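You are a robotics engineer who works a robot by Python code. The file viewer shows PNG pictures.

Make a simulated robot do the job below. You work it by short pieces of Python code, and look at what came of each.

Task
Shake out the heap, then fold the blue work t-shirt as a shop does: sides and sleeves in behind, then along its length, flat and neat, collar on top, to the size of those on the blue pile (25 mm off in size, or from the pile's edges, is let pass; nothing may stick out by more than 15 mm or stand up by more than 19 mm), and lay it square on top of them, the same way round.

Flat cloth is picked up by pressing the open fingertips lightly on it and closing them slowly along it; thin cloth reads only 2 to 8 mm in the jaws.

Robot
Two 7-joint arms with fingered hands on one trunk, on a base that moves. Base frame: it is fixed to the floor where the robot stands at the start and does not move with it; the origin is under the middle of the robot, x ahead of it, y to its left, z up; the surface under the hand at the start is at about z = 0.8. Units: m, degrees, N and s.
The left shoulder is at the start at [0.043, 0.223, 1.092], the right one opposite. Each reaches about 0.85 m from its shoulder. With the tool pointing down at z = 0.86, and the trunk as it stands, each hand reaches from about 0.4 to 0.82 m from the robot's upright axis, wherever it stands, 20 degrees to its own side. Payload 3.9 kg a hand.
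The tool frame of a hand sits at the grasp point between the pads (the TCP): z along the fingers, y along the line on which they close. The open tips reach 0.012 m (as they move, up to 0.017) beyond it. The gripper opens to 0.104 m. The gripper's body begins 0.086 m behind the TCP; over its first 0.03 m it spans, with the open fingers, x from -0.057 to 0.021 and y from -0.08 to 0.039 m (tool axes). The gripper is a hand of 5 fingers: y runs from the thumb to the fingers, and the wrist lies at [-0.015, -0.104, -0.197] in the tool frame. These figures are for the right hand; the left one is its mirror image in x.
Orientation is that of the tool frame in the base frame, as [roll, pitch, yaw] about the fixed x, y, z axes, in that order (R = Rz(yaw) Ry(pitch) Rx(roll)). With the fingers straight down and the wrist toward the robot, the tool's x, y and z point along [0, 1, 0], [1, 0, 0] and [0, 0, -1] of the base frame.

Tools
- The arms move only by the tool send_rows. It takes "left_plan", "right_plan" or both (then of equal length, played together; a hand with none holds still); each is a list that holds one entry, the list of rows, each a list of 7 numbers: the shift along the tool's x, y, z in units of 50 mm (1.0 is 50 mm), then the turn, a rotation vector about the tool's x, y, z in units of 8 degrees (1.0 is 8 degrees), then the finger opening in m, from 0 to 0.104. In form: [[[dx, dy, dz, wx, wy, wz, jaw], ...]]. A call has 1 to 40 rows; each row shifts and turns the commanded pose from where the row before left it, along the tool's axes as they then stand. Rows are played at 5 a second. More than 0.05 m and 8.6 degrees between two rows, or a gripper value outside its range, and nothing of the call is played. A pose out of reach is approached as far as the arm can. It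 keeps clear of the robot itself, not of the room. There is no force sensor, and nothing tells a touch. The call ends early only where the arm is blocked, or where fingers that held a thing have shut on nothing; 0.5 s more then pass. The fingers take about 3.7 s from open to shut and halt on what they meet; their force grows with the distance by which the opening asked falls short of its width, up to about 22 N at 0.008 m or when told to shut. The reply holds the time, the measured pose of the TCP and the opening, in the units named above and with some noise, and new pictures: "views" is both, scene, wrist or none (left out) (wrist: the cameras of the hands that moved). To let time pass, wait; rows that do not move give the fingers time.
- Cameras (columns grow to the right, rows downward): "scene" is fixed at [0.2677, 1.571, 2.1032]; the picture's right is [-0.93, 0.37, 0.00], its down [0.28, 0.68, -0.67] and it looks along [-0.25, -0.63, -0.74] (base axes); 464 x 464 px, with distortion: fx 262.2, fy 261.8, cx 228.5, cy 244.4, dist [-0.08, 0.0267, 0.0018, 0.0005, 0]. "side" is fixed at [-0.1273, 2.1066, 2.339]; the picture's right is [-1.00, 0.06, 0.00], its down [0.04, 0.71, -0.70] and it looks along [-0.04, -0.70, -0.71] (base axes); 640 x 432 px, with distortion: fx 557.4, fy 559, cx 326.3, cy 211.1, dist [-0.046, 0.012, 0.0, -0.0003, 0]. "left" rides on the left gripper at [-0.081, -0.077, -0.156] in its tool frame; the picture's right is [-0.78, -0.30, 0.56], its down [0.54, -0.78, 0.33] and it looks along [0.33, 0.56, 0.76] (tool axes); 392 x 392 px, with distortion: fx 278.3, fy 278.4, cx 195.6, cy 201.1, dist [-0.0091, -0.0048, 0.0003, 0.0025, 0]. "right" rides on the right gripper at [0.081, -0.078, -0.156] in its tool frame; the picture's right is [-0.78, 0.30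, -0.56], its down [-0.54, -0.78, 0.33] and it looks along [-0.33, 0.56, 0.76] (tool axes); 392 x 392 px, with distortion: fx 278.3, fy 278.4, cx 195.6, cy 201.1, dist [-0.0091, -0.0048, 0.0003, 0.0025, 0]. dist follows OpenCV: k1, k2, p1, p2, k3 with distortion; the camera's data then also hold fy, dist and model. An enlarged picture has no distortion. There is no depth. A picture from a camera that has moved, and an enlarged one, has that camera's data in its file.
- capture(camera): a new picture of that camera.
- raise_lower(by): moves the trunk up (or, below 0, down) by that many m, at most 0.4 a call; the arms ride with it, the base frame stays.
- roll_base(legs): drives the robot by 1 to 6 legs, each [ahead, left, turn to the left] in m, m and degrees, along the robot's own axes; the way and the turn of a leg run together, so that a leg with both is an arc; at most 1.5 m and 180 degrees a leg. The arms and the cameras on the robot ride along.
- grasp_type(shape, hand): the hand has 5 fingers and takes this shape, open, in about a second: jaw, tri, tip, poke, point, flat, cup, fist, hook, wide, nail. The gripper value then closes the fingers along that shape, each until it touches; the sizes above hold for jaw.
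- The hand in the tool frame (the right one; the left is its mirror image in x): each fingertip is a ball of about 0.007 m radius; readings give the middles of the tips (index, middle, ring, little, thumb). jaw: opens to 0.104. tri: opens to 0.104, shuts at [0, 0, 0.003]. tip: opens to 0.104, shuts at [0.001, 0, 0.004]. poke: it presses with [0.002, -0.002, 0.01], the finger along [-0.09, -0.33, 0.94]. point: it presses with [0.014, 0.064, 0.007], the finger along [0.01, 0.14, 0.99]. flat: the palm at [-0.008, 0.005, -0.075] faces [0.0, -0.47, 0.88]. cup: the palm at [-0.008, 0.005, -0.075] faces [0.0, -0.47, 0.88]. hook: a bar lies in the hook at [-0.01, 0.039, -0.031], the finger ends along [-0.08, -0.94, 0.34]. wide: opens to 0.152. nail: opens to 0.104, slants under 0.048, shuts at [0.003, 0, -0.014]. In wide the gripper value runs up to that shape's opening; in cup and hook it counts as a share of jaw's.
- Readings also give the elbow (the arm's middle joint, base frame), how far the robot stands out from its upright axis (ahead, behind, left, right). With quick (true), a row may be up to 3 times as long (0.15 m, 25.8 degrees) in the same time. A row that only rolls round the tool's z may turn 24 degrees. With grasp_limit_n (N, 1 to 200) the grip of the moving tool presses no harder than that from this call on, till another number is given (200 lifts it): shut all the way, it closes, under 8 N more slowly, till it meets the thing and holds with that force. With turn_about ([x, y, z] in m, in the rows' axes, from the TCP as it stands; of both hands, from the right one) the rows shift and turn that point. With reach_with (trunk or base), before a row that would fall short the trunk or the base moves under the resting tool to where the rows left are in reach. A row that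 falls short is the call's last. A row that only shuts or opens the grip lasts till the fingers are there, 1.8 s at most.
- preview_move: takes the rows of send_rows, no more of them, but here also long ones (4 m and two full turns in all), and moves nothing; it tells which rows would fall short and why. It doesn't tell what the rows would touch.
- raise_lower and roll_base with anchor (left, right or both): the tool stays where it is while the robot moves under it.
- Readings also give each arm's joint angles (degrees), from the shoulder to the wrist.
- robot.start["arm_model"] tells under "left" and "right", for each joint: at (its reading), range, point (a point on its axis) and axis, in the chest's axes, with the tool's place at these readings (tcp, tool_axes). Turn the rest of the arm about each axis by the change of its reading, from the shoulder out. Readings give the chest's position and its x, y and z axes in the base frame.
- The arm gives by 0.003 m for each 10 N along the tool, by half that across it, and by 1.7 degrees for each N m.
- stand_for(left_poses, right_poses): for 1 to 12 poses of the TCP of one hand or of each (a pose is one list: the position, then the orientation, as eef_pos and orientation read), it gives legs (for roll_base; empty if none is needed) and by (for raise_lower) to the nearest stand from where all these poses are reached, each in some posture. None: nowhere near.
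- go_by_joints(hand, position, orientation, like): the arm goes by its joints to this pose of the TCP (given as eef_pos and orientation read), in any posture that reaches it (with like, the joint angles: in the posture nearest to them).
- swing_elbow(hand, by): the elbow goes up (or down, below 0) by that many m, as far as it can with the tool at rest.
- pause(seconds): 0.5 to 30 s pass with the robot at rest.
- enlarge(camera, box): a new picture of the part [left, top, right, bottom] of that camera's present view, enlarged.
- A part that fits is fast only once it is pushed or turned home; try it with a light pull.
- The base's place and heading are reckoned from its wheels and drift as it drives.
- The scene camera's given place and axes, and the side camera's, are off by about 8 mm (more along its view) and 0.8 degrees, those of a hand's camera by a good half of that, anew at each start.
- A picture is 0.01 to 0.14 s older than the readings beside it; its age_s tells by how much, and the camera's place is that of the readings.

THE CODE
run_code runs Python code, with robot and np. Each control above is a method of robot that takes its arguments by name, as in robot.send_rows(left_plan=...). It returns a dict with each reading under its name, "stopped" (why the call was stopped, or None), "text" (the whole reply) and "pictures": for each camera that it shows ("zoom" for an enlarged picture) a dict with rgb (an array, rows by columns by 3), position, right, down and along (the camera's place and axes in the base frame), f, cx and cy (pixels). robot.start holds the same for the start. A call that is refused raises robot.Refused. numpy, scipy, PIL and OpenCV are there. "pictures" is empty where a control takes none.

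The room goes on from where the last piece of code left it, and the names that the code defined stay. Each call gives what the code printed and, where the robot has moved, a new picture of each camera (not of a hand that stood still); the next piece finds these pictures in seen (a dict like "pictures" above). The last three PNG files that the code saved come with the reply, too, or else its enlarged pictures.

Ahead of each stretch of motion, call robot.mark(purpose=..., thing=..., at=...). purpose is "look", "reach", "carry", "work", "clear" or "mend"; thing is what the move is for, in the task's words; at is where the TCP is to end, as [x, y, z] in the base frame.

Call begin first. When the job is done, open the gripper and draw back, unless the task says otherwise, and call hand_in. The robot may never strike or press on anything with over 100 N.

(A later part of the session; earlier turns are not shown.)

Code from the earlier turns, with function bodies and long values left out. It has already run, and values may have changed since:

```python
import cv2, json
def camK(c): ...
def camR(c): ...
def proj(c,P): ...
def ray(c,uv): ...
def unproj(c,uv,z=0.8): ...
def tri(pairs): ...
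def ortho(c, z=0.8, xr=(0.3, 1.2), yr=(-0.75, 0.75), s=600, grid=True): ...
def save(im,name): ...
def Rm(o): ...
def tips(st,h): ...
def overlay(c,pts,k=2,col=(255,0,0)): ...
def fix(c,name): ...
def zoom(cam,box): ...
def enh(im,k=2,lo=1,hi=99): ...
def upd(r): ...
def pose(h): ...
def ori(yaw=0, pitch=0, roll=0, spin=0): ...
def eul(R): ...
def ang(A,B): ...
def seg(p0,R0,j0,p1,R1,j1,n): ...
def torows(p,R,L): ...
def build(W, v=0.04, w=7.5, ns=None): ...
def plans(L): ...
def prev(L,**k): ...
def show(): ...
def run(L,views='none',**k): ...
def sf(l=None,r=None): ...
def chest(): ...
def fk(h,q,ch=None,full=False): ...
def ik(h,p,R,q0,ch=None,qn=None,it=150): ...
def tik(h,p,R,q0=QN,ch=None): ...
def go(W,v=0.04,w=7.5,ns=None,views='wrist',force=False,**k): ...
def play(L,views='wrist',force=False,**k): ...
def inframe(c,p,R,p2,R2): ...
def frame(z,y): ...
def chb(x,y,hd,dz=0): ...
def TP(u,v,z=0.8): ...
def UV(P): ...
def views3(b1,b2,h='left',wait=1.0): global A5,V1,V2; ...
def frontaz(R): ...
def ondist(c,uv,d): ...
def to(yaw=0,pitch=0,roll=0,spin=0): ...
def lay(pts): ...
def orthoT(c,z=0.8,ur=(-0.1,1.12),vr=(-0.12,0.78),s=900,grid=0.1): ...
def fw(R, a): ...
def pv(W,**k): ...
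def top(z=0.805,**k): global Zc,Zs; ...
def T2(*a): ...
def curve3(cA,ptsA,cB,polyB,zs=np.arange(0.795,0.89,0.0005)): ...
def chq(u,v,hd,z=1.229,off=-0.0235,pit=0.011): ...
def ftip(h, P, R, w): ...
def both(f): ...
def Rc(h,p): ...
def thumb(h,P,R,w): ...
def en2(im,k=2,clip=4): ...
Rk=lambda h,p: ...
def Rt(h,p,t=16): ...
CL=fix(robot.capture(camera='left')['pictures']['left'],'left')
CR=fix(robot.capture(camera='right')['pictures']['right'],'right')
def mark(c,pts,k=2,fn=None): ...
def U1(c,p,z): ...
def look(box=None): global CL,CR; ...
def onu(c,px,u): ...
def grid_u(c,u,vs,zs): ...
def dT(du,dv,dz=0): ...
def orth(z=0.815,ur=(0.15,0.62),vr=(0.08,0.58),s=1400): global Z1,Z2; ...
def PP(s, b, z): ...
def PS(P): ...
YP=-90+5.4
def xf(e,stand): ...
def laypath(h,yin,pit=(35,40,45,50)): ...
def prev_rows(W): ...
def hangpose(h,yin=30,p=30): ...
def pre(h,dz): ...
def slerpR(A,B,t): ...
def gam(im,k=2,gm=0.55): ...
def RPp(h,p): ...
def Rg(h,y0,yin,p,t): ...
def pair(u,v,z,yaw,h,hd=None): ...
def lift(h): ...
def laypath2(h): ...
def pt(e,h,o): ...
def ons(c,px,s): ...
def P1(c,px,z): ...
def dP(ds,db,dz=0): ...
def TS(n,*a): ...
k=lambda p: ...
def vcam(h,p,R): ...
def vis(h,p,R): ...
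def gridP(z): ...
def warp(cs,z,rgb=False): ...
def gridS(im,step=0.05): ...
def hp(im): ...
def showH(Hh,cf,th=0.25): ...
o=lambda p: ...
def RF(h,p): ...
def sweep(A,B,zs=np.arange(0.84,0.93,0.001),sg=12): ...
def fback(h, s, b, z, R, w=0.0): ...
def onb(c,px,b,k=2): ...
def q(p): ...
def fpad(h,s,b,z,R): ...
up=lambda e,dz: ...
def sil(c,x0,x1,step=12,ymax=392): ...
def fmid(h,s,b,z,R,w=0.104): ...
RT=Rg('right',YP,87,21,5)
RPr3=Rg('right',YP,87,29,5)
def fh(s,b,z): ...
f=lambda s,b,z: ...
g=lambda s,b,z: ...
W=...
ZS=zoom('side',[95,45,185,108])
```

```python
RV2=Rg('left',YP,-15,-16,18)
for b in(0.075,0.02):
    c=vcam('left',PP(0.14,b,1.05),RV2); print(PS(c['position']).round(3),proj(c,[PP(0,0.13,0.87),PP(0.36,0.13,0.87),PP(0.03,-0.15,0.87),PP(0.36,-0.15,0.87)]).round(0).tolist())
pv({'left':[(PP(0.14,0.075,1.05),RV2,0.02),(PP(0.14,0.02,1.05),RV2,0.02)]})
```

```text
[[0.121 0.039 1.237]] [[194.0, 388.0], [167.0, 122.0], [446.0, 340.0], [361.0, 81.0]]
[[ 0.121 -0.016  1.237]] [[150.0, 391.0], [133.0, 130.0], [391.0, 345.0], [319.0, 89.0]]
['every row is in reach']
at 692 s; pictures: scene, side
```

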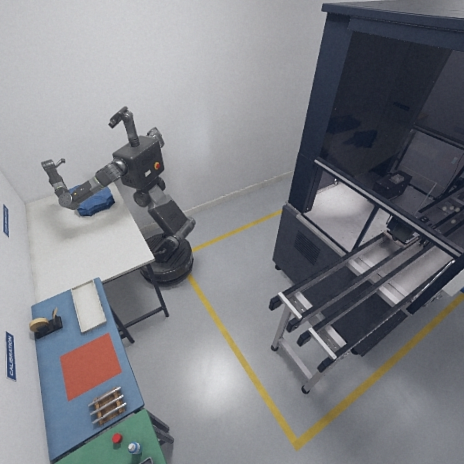

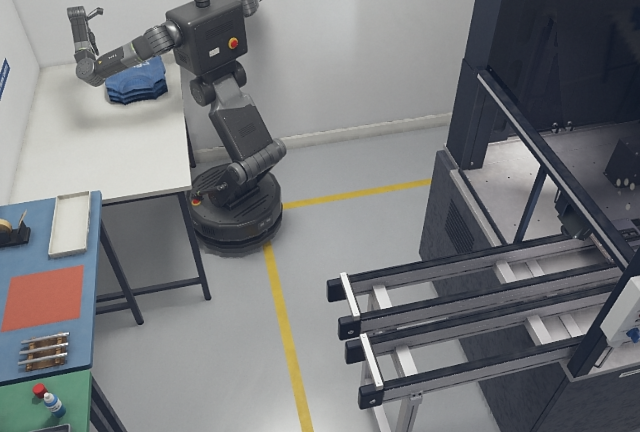

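```python
def tiles(h): return [zoom(h,b) for b in([120,60,296,236],[216,60,392,236],[120,216,296,392],[216,216,392,392])]
robot.mark(purpose='look',thing='folded blue t-shirt on the pile, to measure it',at=list(map(float,PP(0.14,-0.04,1.04))))
V=[]
for i,b in enumerate((0.09,0.025,-0.04)):
    W={'left':[(PP(0.14,b,1.04),RV2,0.02)]}
    if i==0: W['right']=[fmid('right',0.27,-0.20,0.93,RPr3)]
    go(W,v=0.025,views='none'); look(); V.append((CL,tiles('left')))
K5=CR
H01,c01=sweep(V[0][1],V[1][1],sg=10); H12,c12=sweep(V[1][1],V[2][1],sg=10)
a,_=warp(V[0][1]+[V[0][0]],0.875); b,_=warp(V[2][1]+[V[2][0]],0.875)
save(np.vstack([np.hstack([gridS(enh(a.astype(np.uint8),1)),gridS(enh(b.astype(np.uint8),1))]),np.hstack([showH(H01,c01,0.2),showH(H12,c12,0.2)])]),'a.png')
save(gam(CR['rgb'],3,0.7),'c.png')
```

```text
left [0.7623, -0.3051, 1.0402] [-162.8, 17.2, 35.8] w 0.0195 elb [0.731, 0.029, 1.096] q [50.5, 46.9, -27.6, 98.5, 71.3, -96.1, 29.4]
right [0.4335, -0.513, 0.8633] [150.7, -4.4, 105.0] w 0.0 elb [-0.011, -0.567, 1.122] q [54.1, 59.6, -89.7, 102.4, -22.9, 15.3, 84.1]
t 693.5 base [0.2553, -0.1201, -48.8] chest [0.2385, -0.1006, 1.2305] [0.6591, -0.752, -0.0102] trunk [-0.345, 0.047] stopped None
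left [0.6983, -0.3223, 1.0401] [-163.5, 17.3, 35.6] w 0.0195 elb [0.725, 0.017, 1.083] q [49.1, 43.9, -29.6, 109.0, 68.6, -97.3, 40.5]
right [0.4336, -0.5138, 0.8634] [150.7, -4.4, 105.0] w 0.0 elb [-0.011, -0.567, 1.122] q [54.2, 59.5, -89.8, 102.3, -22.9, 15.4, 84.2]
t 694.6 base [0.2553, -0.1201, -48.8] chest [0.2379, -0.1008, 1.2305] [0.6591, -0.752, -0.0101] trunk [-0.345, 0.047] stopped None
left [0.6377, -0.3388, 1.039] [-163.4, 17.4, 35.7] w 0.0195 elb [0.7169, -0.01, 1.072] q [49.6, 38.9, -33.4, 116.3, 65.1, -99.7, 50.7]
right [0.4335, -0.5138, 0.8633] [150.7, -4.4, 105.0] w 0.0 elb [-0.011, -0.567, 1.122] q [54.2, 59.5, -89.7, 102.3, -22.9, 15.4, 84.2]
t 696.5 base [0.2553, -0.1201, -48.8] chest [0.2379, -0.1008, 1.2304] [0.6591, -0.752, -0.01] trunk [-0.345, 0.047] stopped None
at 696 s; pictures: scene, right, left, side, w.png, a.png, c.png
```

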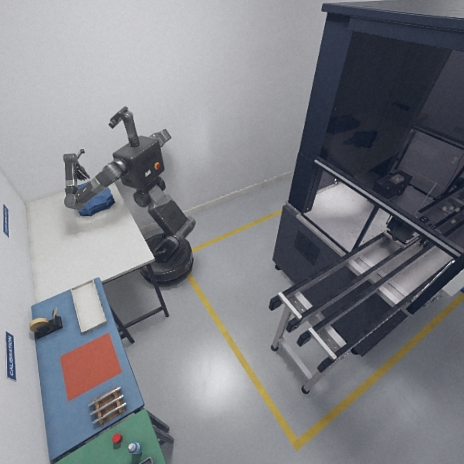

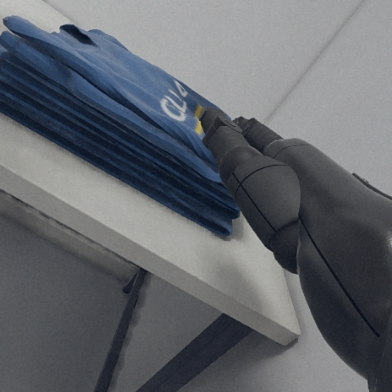

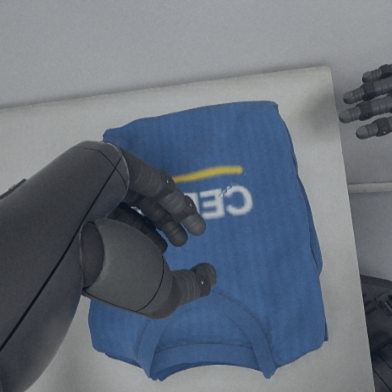

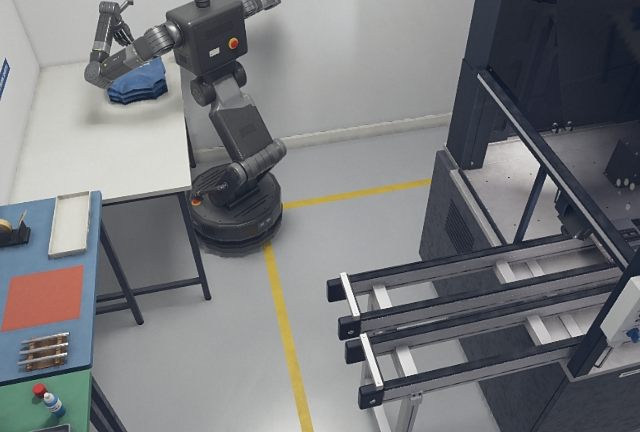

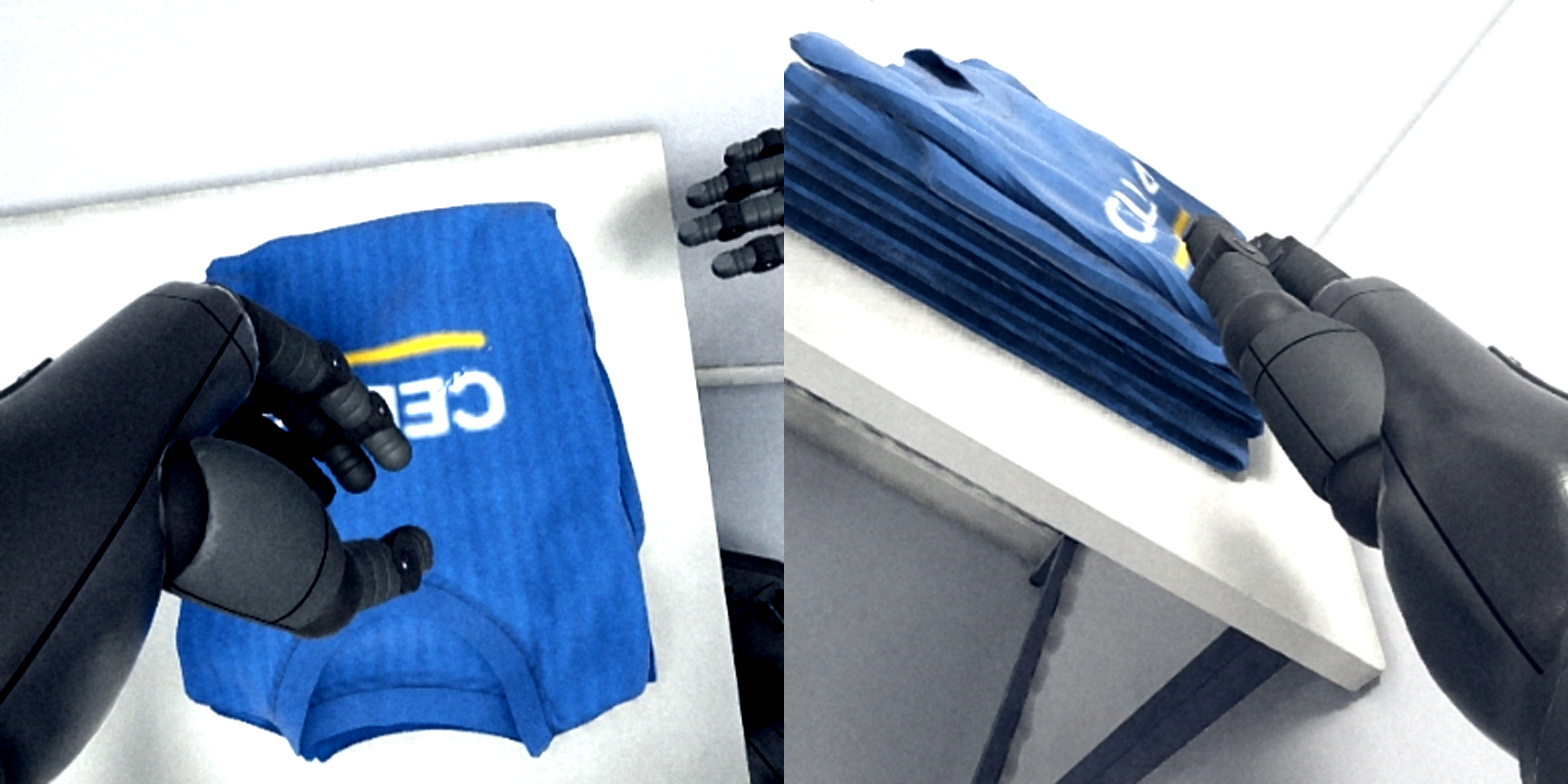

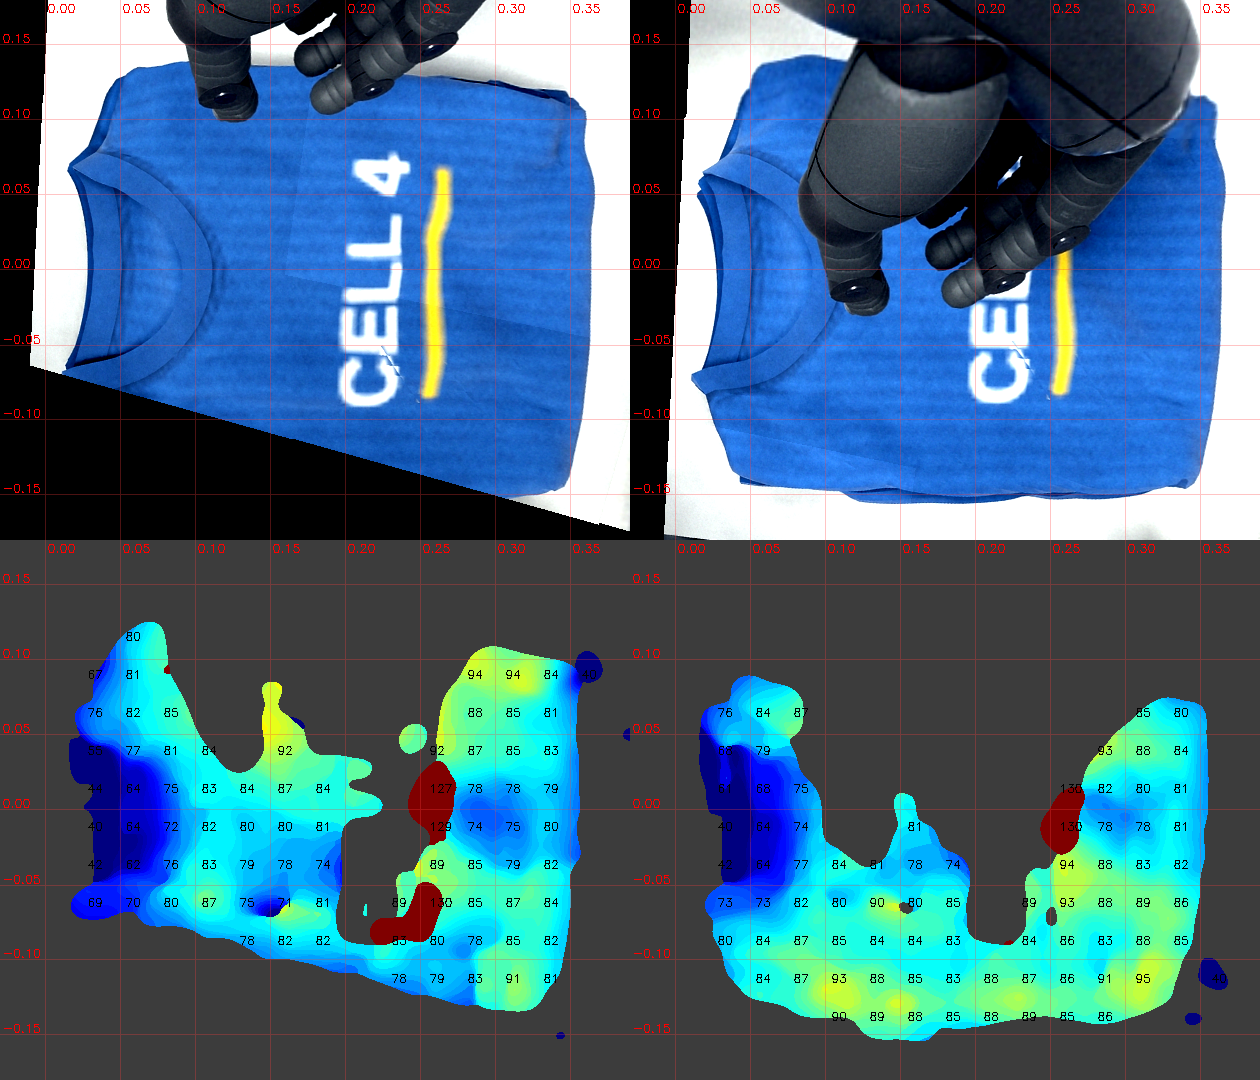

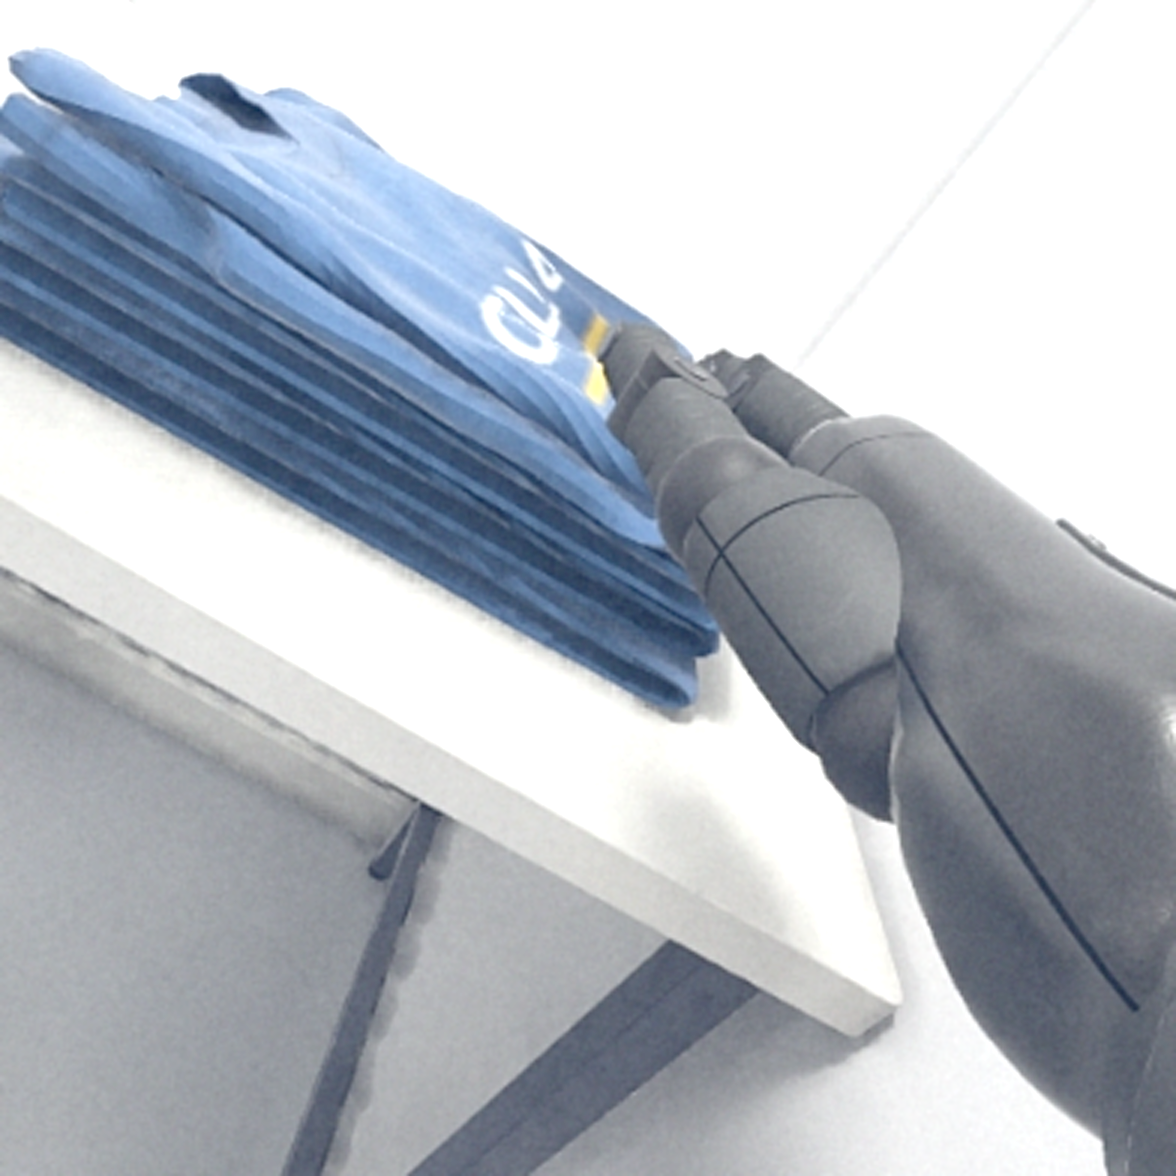

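```python
W=[f(0.268,-0.175,0.885),f(0.268,-0.168,0.869),f(0.268,-0.138,0.869),f(0.268,-0.138,0.869),f(0.268,-0.173,0.871),f(0.152,-0.173,0.870),f(0.152,-0.135,0.870),f(0.152,-0.135,0.870),f(0.152,-0.175,0.873)]
robot.mark(purpose='work',thing='near hem fold of the blue t-shirt, tucked in',at=list(map(float,W[6][0])))
r=go({'right':W},v=[0.025,0.012,0.005,0.01,0.012,0.035,0.005,0.01,0.012],views='none')
look(); save(gam(CR['rgb'],3,0.7),'a.png')
ZS=zoom('side',[95,45,185,108]); save(gam(ZS['rgb'],2,0.8),'b.png')
```

```text
left [0.6377, -0.339, 1.0393] [-163.4, 17.5, 35.7] w 0.0195 elb [0.718, -0.011, 1.071] q [49.8, 38.8, -33.4, 116.3, 65.1, -99.9, 50.7]
right [0.4164, -0.3945, 0.8184] [158.9, -4.9, 104.4] w 0.0 elb [0.035, -0.583, 1.128] q [64.6, 52.1, -116.1, 117.2, -30.2, -12.4, 92.7]
t 703.1 base [0.2553, -0.1201, -48.8] chest [0.238, -0.1005, 1.2297] [0.6591, -0.752, -0.0101] trunk [-0.345, 0.047] stopped None
at 703 s; pictures: scene, right, side, w.png, a.png, b.png
```

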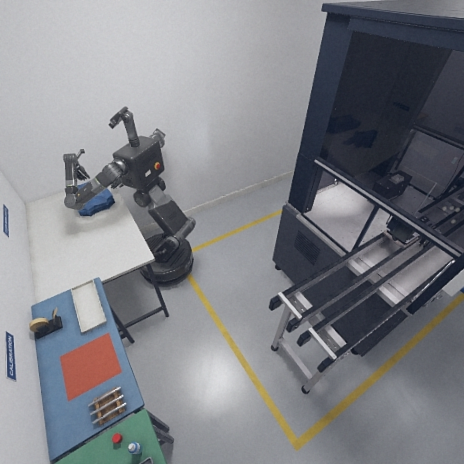

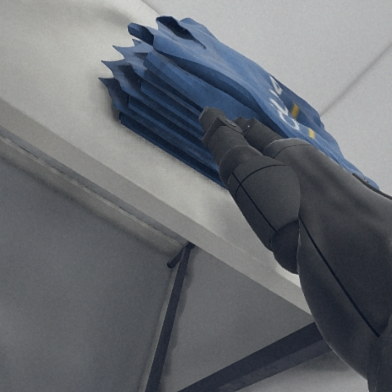

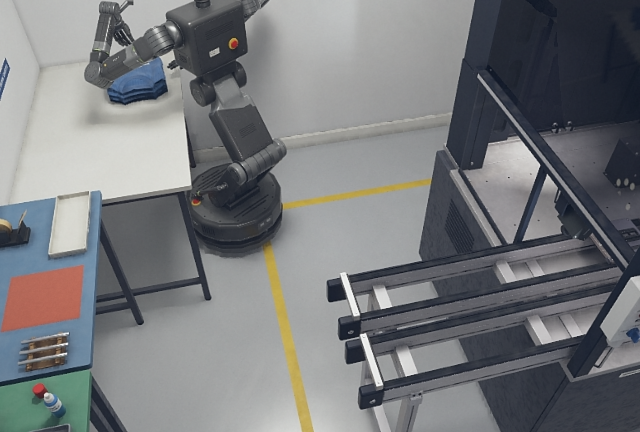

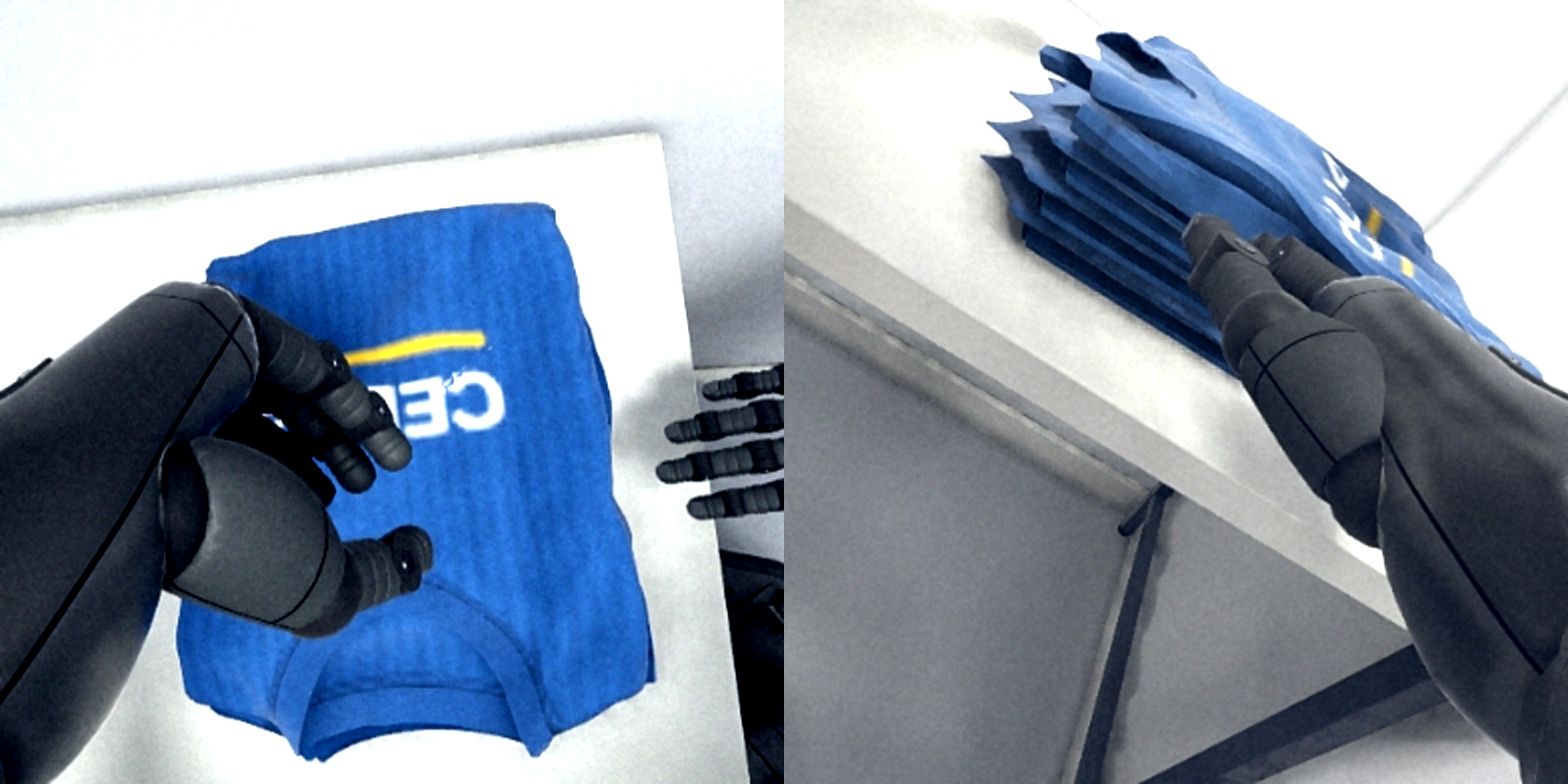

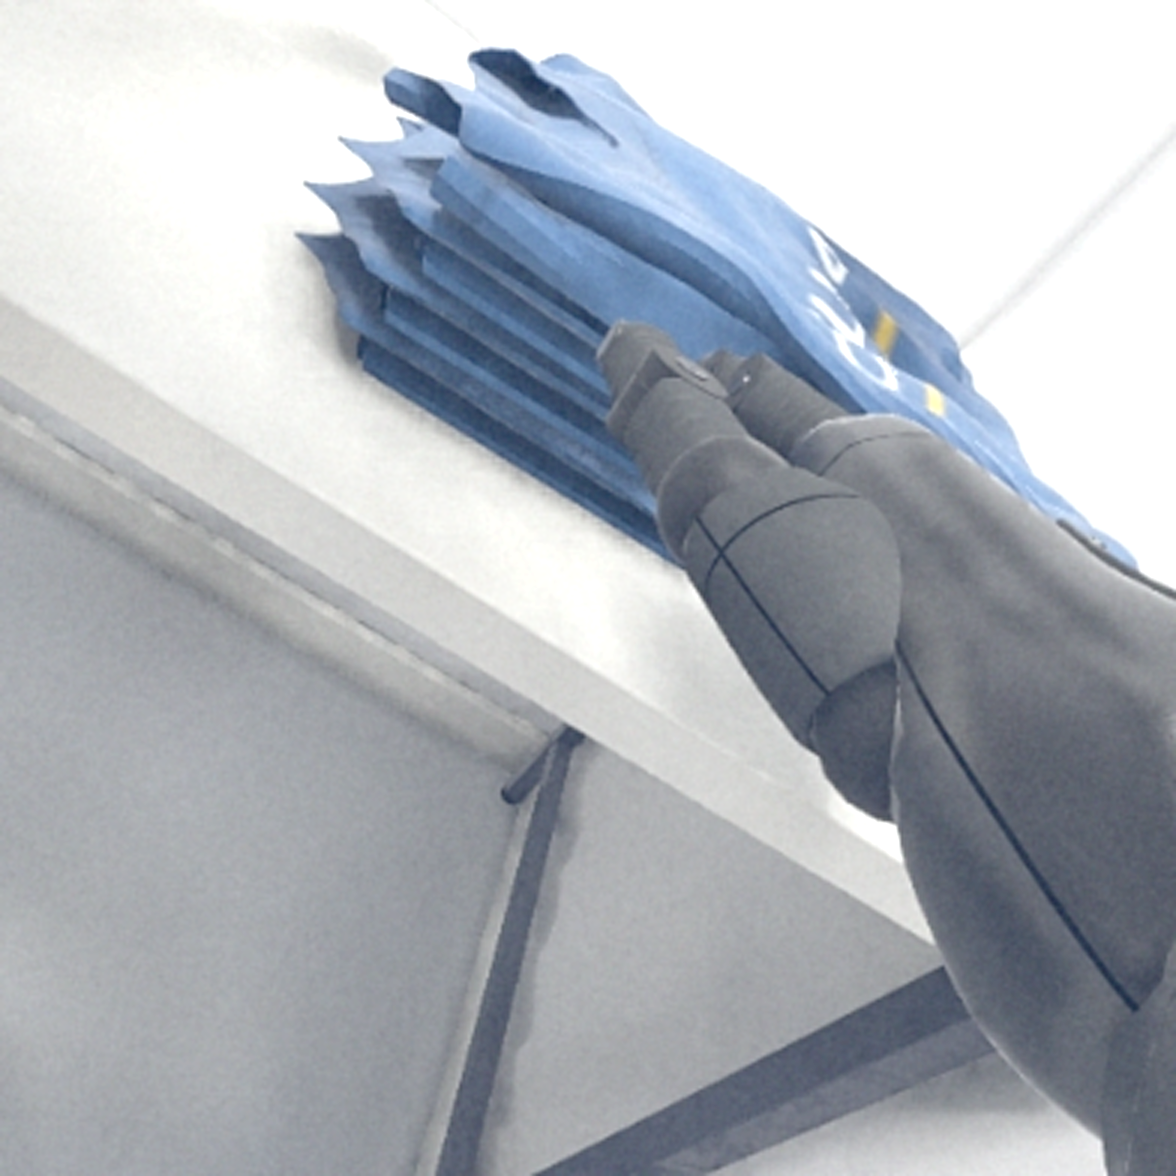

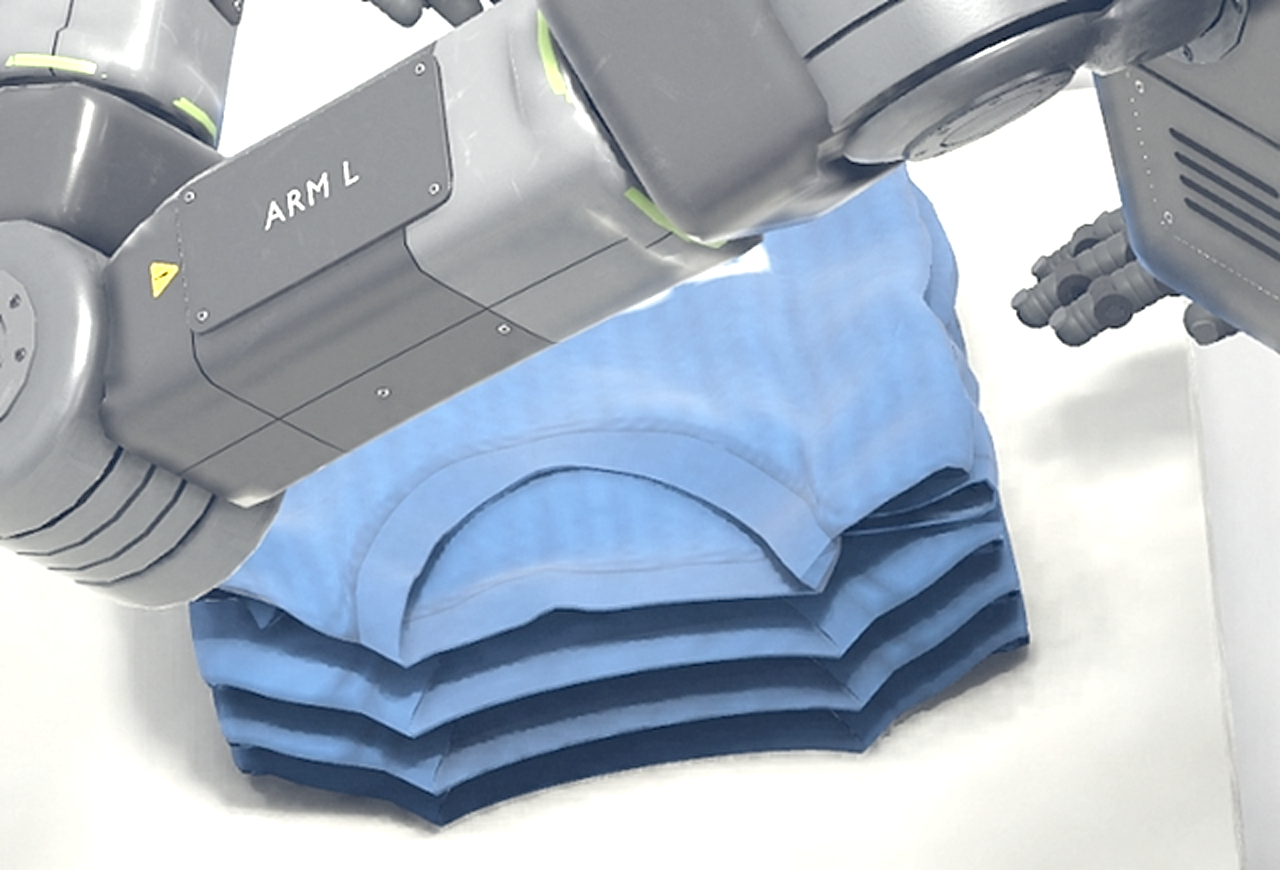

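```python
print([onb(CR,p,-0.125,3).tolist() for p in[(620,170),(680,205),(735,245),(790,305),(850,375)]])
W=[fmid('right',0.148,-0.172,0.918,slerpR(RT,RPr3,0.5)),g(0.142,-0.108,0.925),g(0.142,-0.108,0.892),g(0.142,-0.106,0.887),g(0.142,-0.106,0.883),g(0.142,-0.106,0.883),g(0.142,-0.106,0.915),g(0.17,-0.19,0.935)]
robot.mark(purpose='work',thing='near edge of the blue t-shirt, patted flat',at=list(map(float,W[4][0])))
r=go({'right':W},v=[0.02,0.025,0.007,0.003,0.003,0.01,0.008,0.03],ns=[0,0,0,0,0,3,0,0],views='none')
look(); K6=(CL,CR); T6=tiles('left'); save(gam(CR['rgb'],3,0.7),'a.png')
ZS=zoom('side',[95,45,185,108]); save(gam(ZS['rgb'],2,0.8),'b.png')
H6,c6=sweep(V[1][1],T6,sg=10); b,_=warp(T6+[CL],0.875)
save(np.hstack([gridS(enh(b.astype(np.uint8),1)),showH(H6,c6,0.2)]),'c.png')
```

```text
[[0.082, -0.125, 0.897], [0.102, -0.125, 0.899], [0.123, -0.125, 0.9], [0.149, -0.125, 0.896], [0.181, -0.125, 0.89]]
left [0.6376, -0.339, 1.0394] [-163.4, 17.4, 35.7] w 0.0195 elb [0.717, -0.01, 1.072] q [49.6, 38.9, -33.4, 116.3, 65.0, -99.7, 50.6]
right [0.4185, -0.414, 0.8674] [151.1, -4.3, 105.0] w 0.0 elb [-0.016, -0.566, 1.123] q [54.5, 60.2, -99.1, 119.6, -34.7, -3.3, 92.6]
t 709.3 base [0.2553, -0.1201, -48.8] chest [0.2378, -0.1005, 1.2309] [0.6591, -0.752, -0.0097] trunk [-0.345, 0.047] stopped None
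at 709 s; pictures: scene, right, side, a.png, b.png, c.png
```

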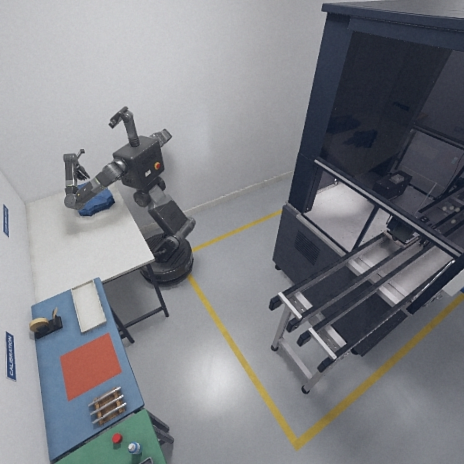

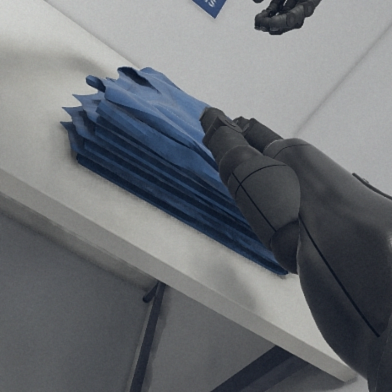

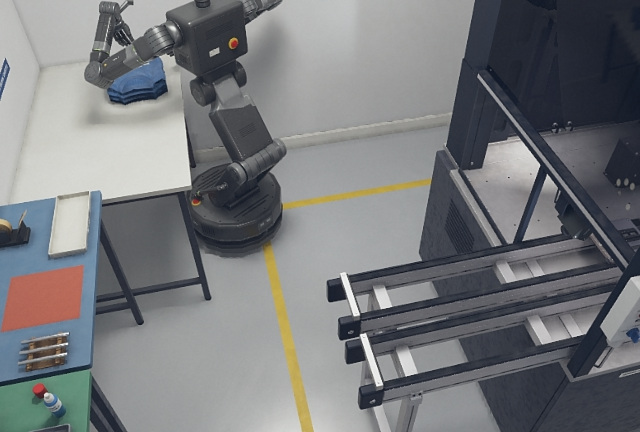

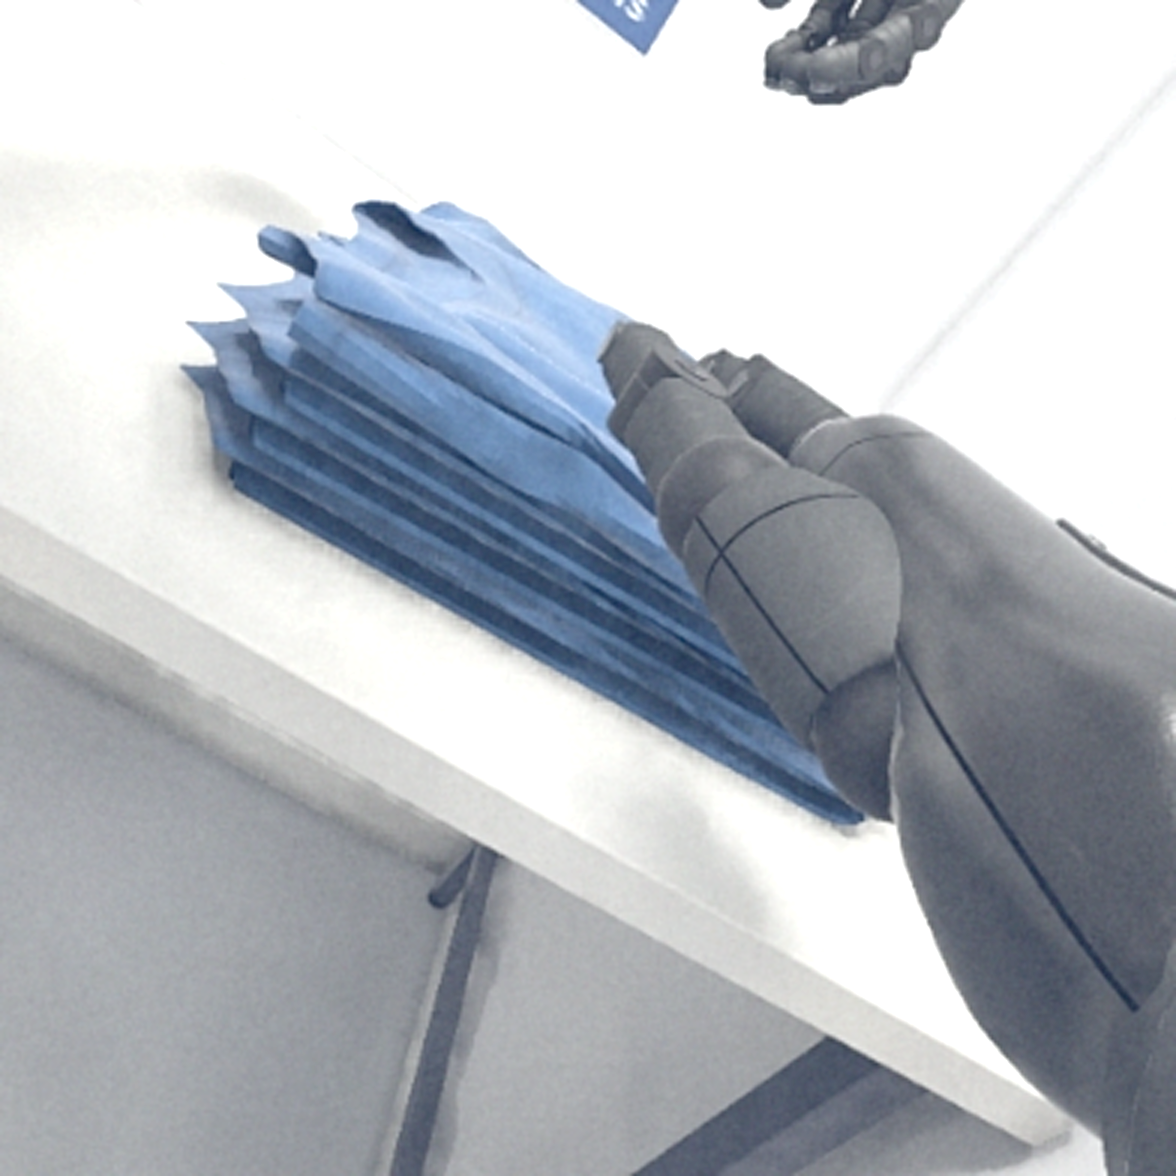

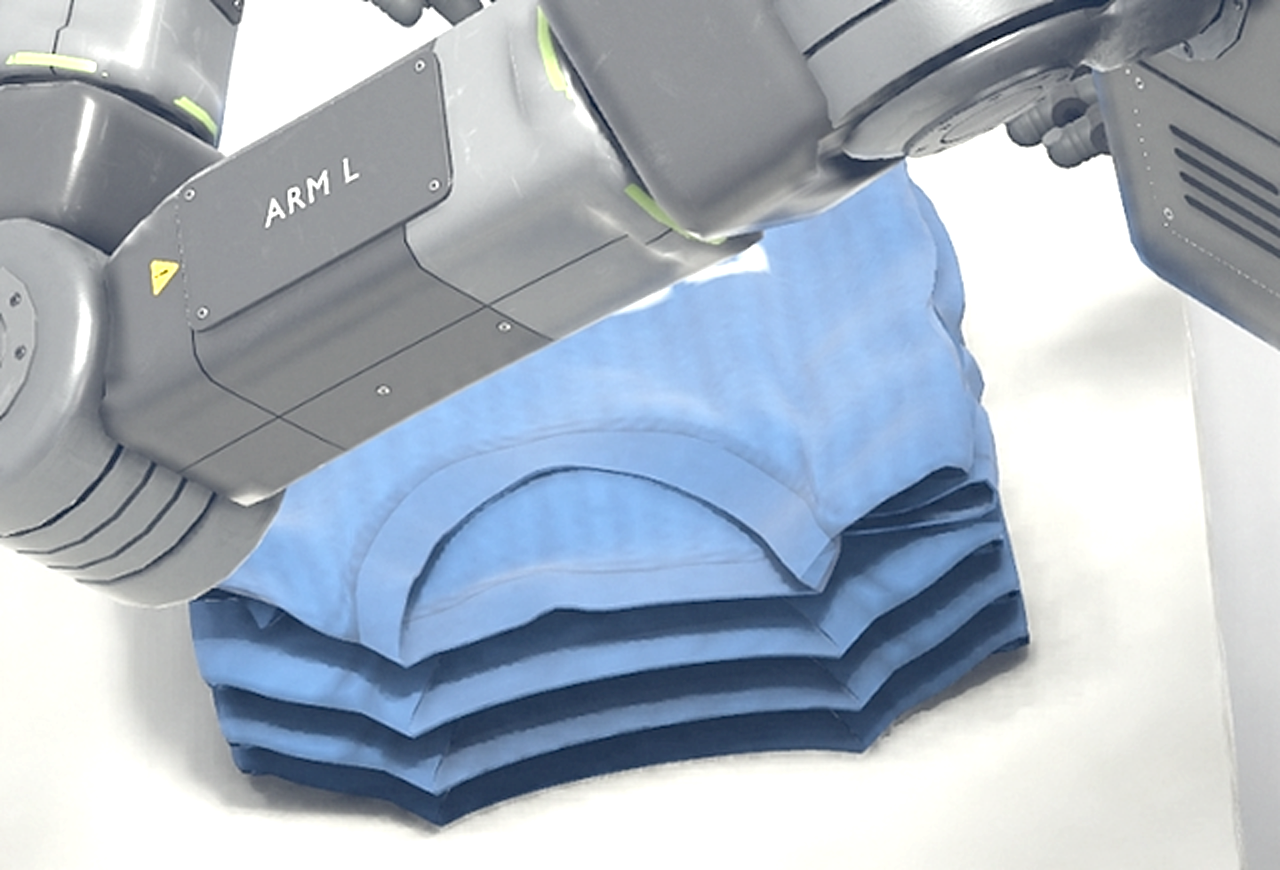

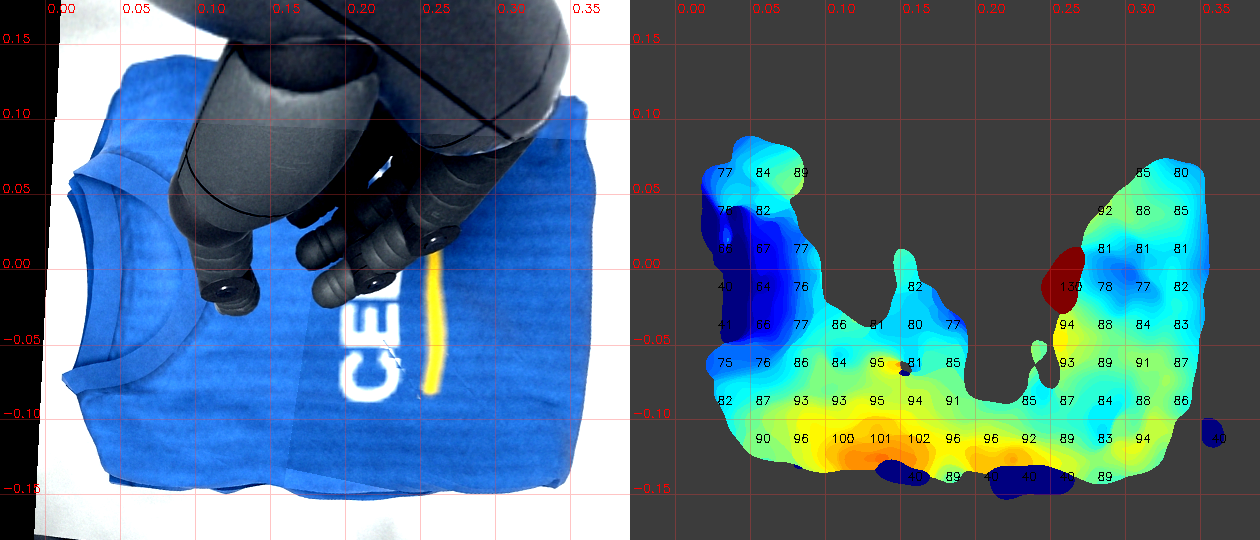

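```python
robot.mark(purpose='clear',thing='folded blue t-shirt on the pile',at=list(map(float,PP(0.14,0.025,1.04))))
go({'left':[(PP(0.14,0.025,1.04),RV2,0.02)],'right':[fmid('right',0.20,-0.22,0.93,RPr3)]},v=0.025,views='none'); look(); K7=(CL,CR); T7=tiles('left')
H7,c7=sweep(T7,T6,sg=9); b,_=warp(T7+[CL],0.88)
save(cv2.resize(np.hstack([gridS(enh(b.astype(np.uint8),1)),showH(H7,c7,0.2)]),None,fx=1.25,fy=1.25),'c.png')
m=(c7>0.3)&(H7>0.86)&(H7<0.915); print(np.percentile(H7[m],[5,25,50,75,95,99,99.8]))
save(gam(CR['rgb'],3,0.7),'a.png')
```

```text
left [0.6992, -0.3223, 1.0399] [-163.0, 17.1, 35.8] w 0.0195 elb [0.725, 0.015, 1.084] q [49.5, 43.7, -30.0, 108.5, 68.6, -97.6, 40.4]
right [0.395, -0.4519, 0.8634] [151.1, -4.3, 105.0] w 0.0 elb [-0.049, -0.55, 1.121] q [44.8, 65.2, -86.3, 115.7, -34.3, 7.1, 90.0]
t 710.3 base [0.2553, -0.1201, -48.8] chest [0.2378, -0.1003, 1.2309] [0.6591, -0.752, -0.0096] trunk [-0.345, 0.047] stopped None
[0.868 0.88  0.884 0.887 0.891 0.895 0.895]
at 710 s; pictures: scene, right, left, side, w.png, c.png, a.png
```

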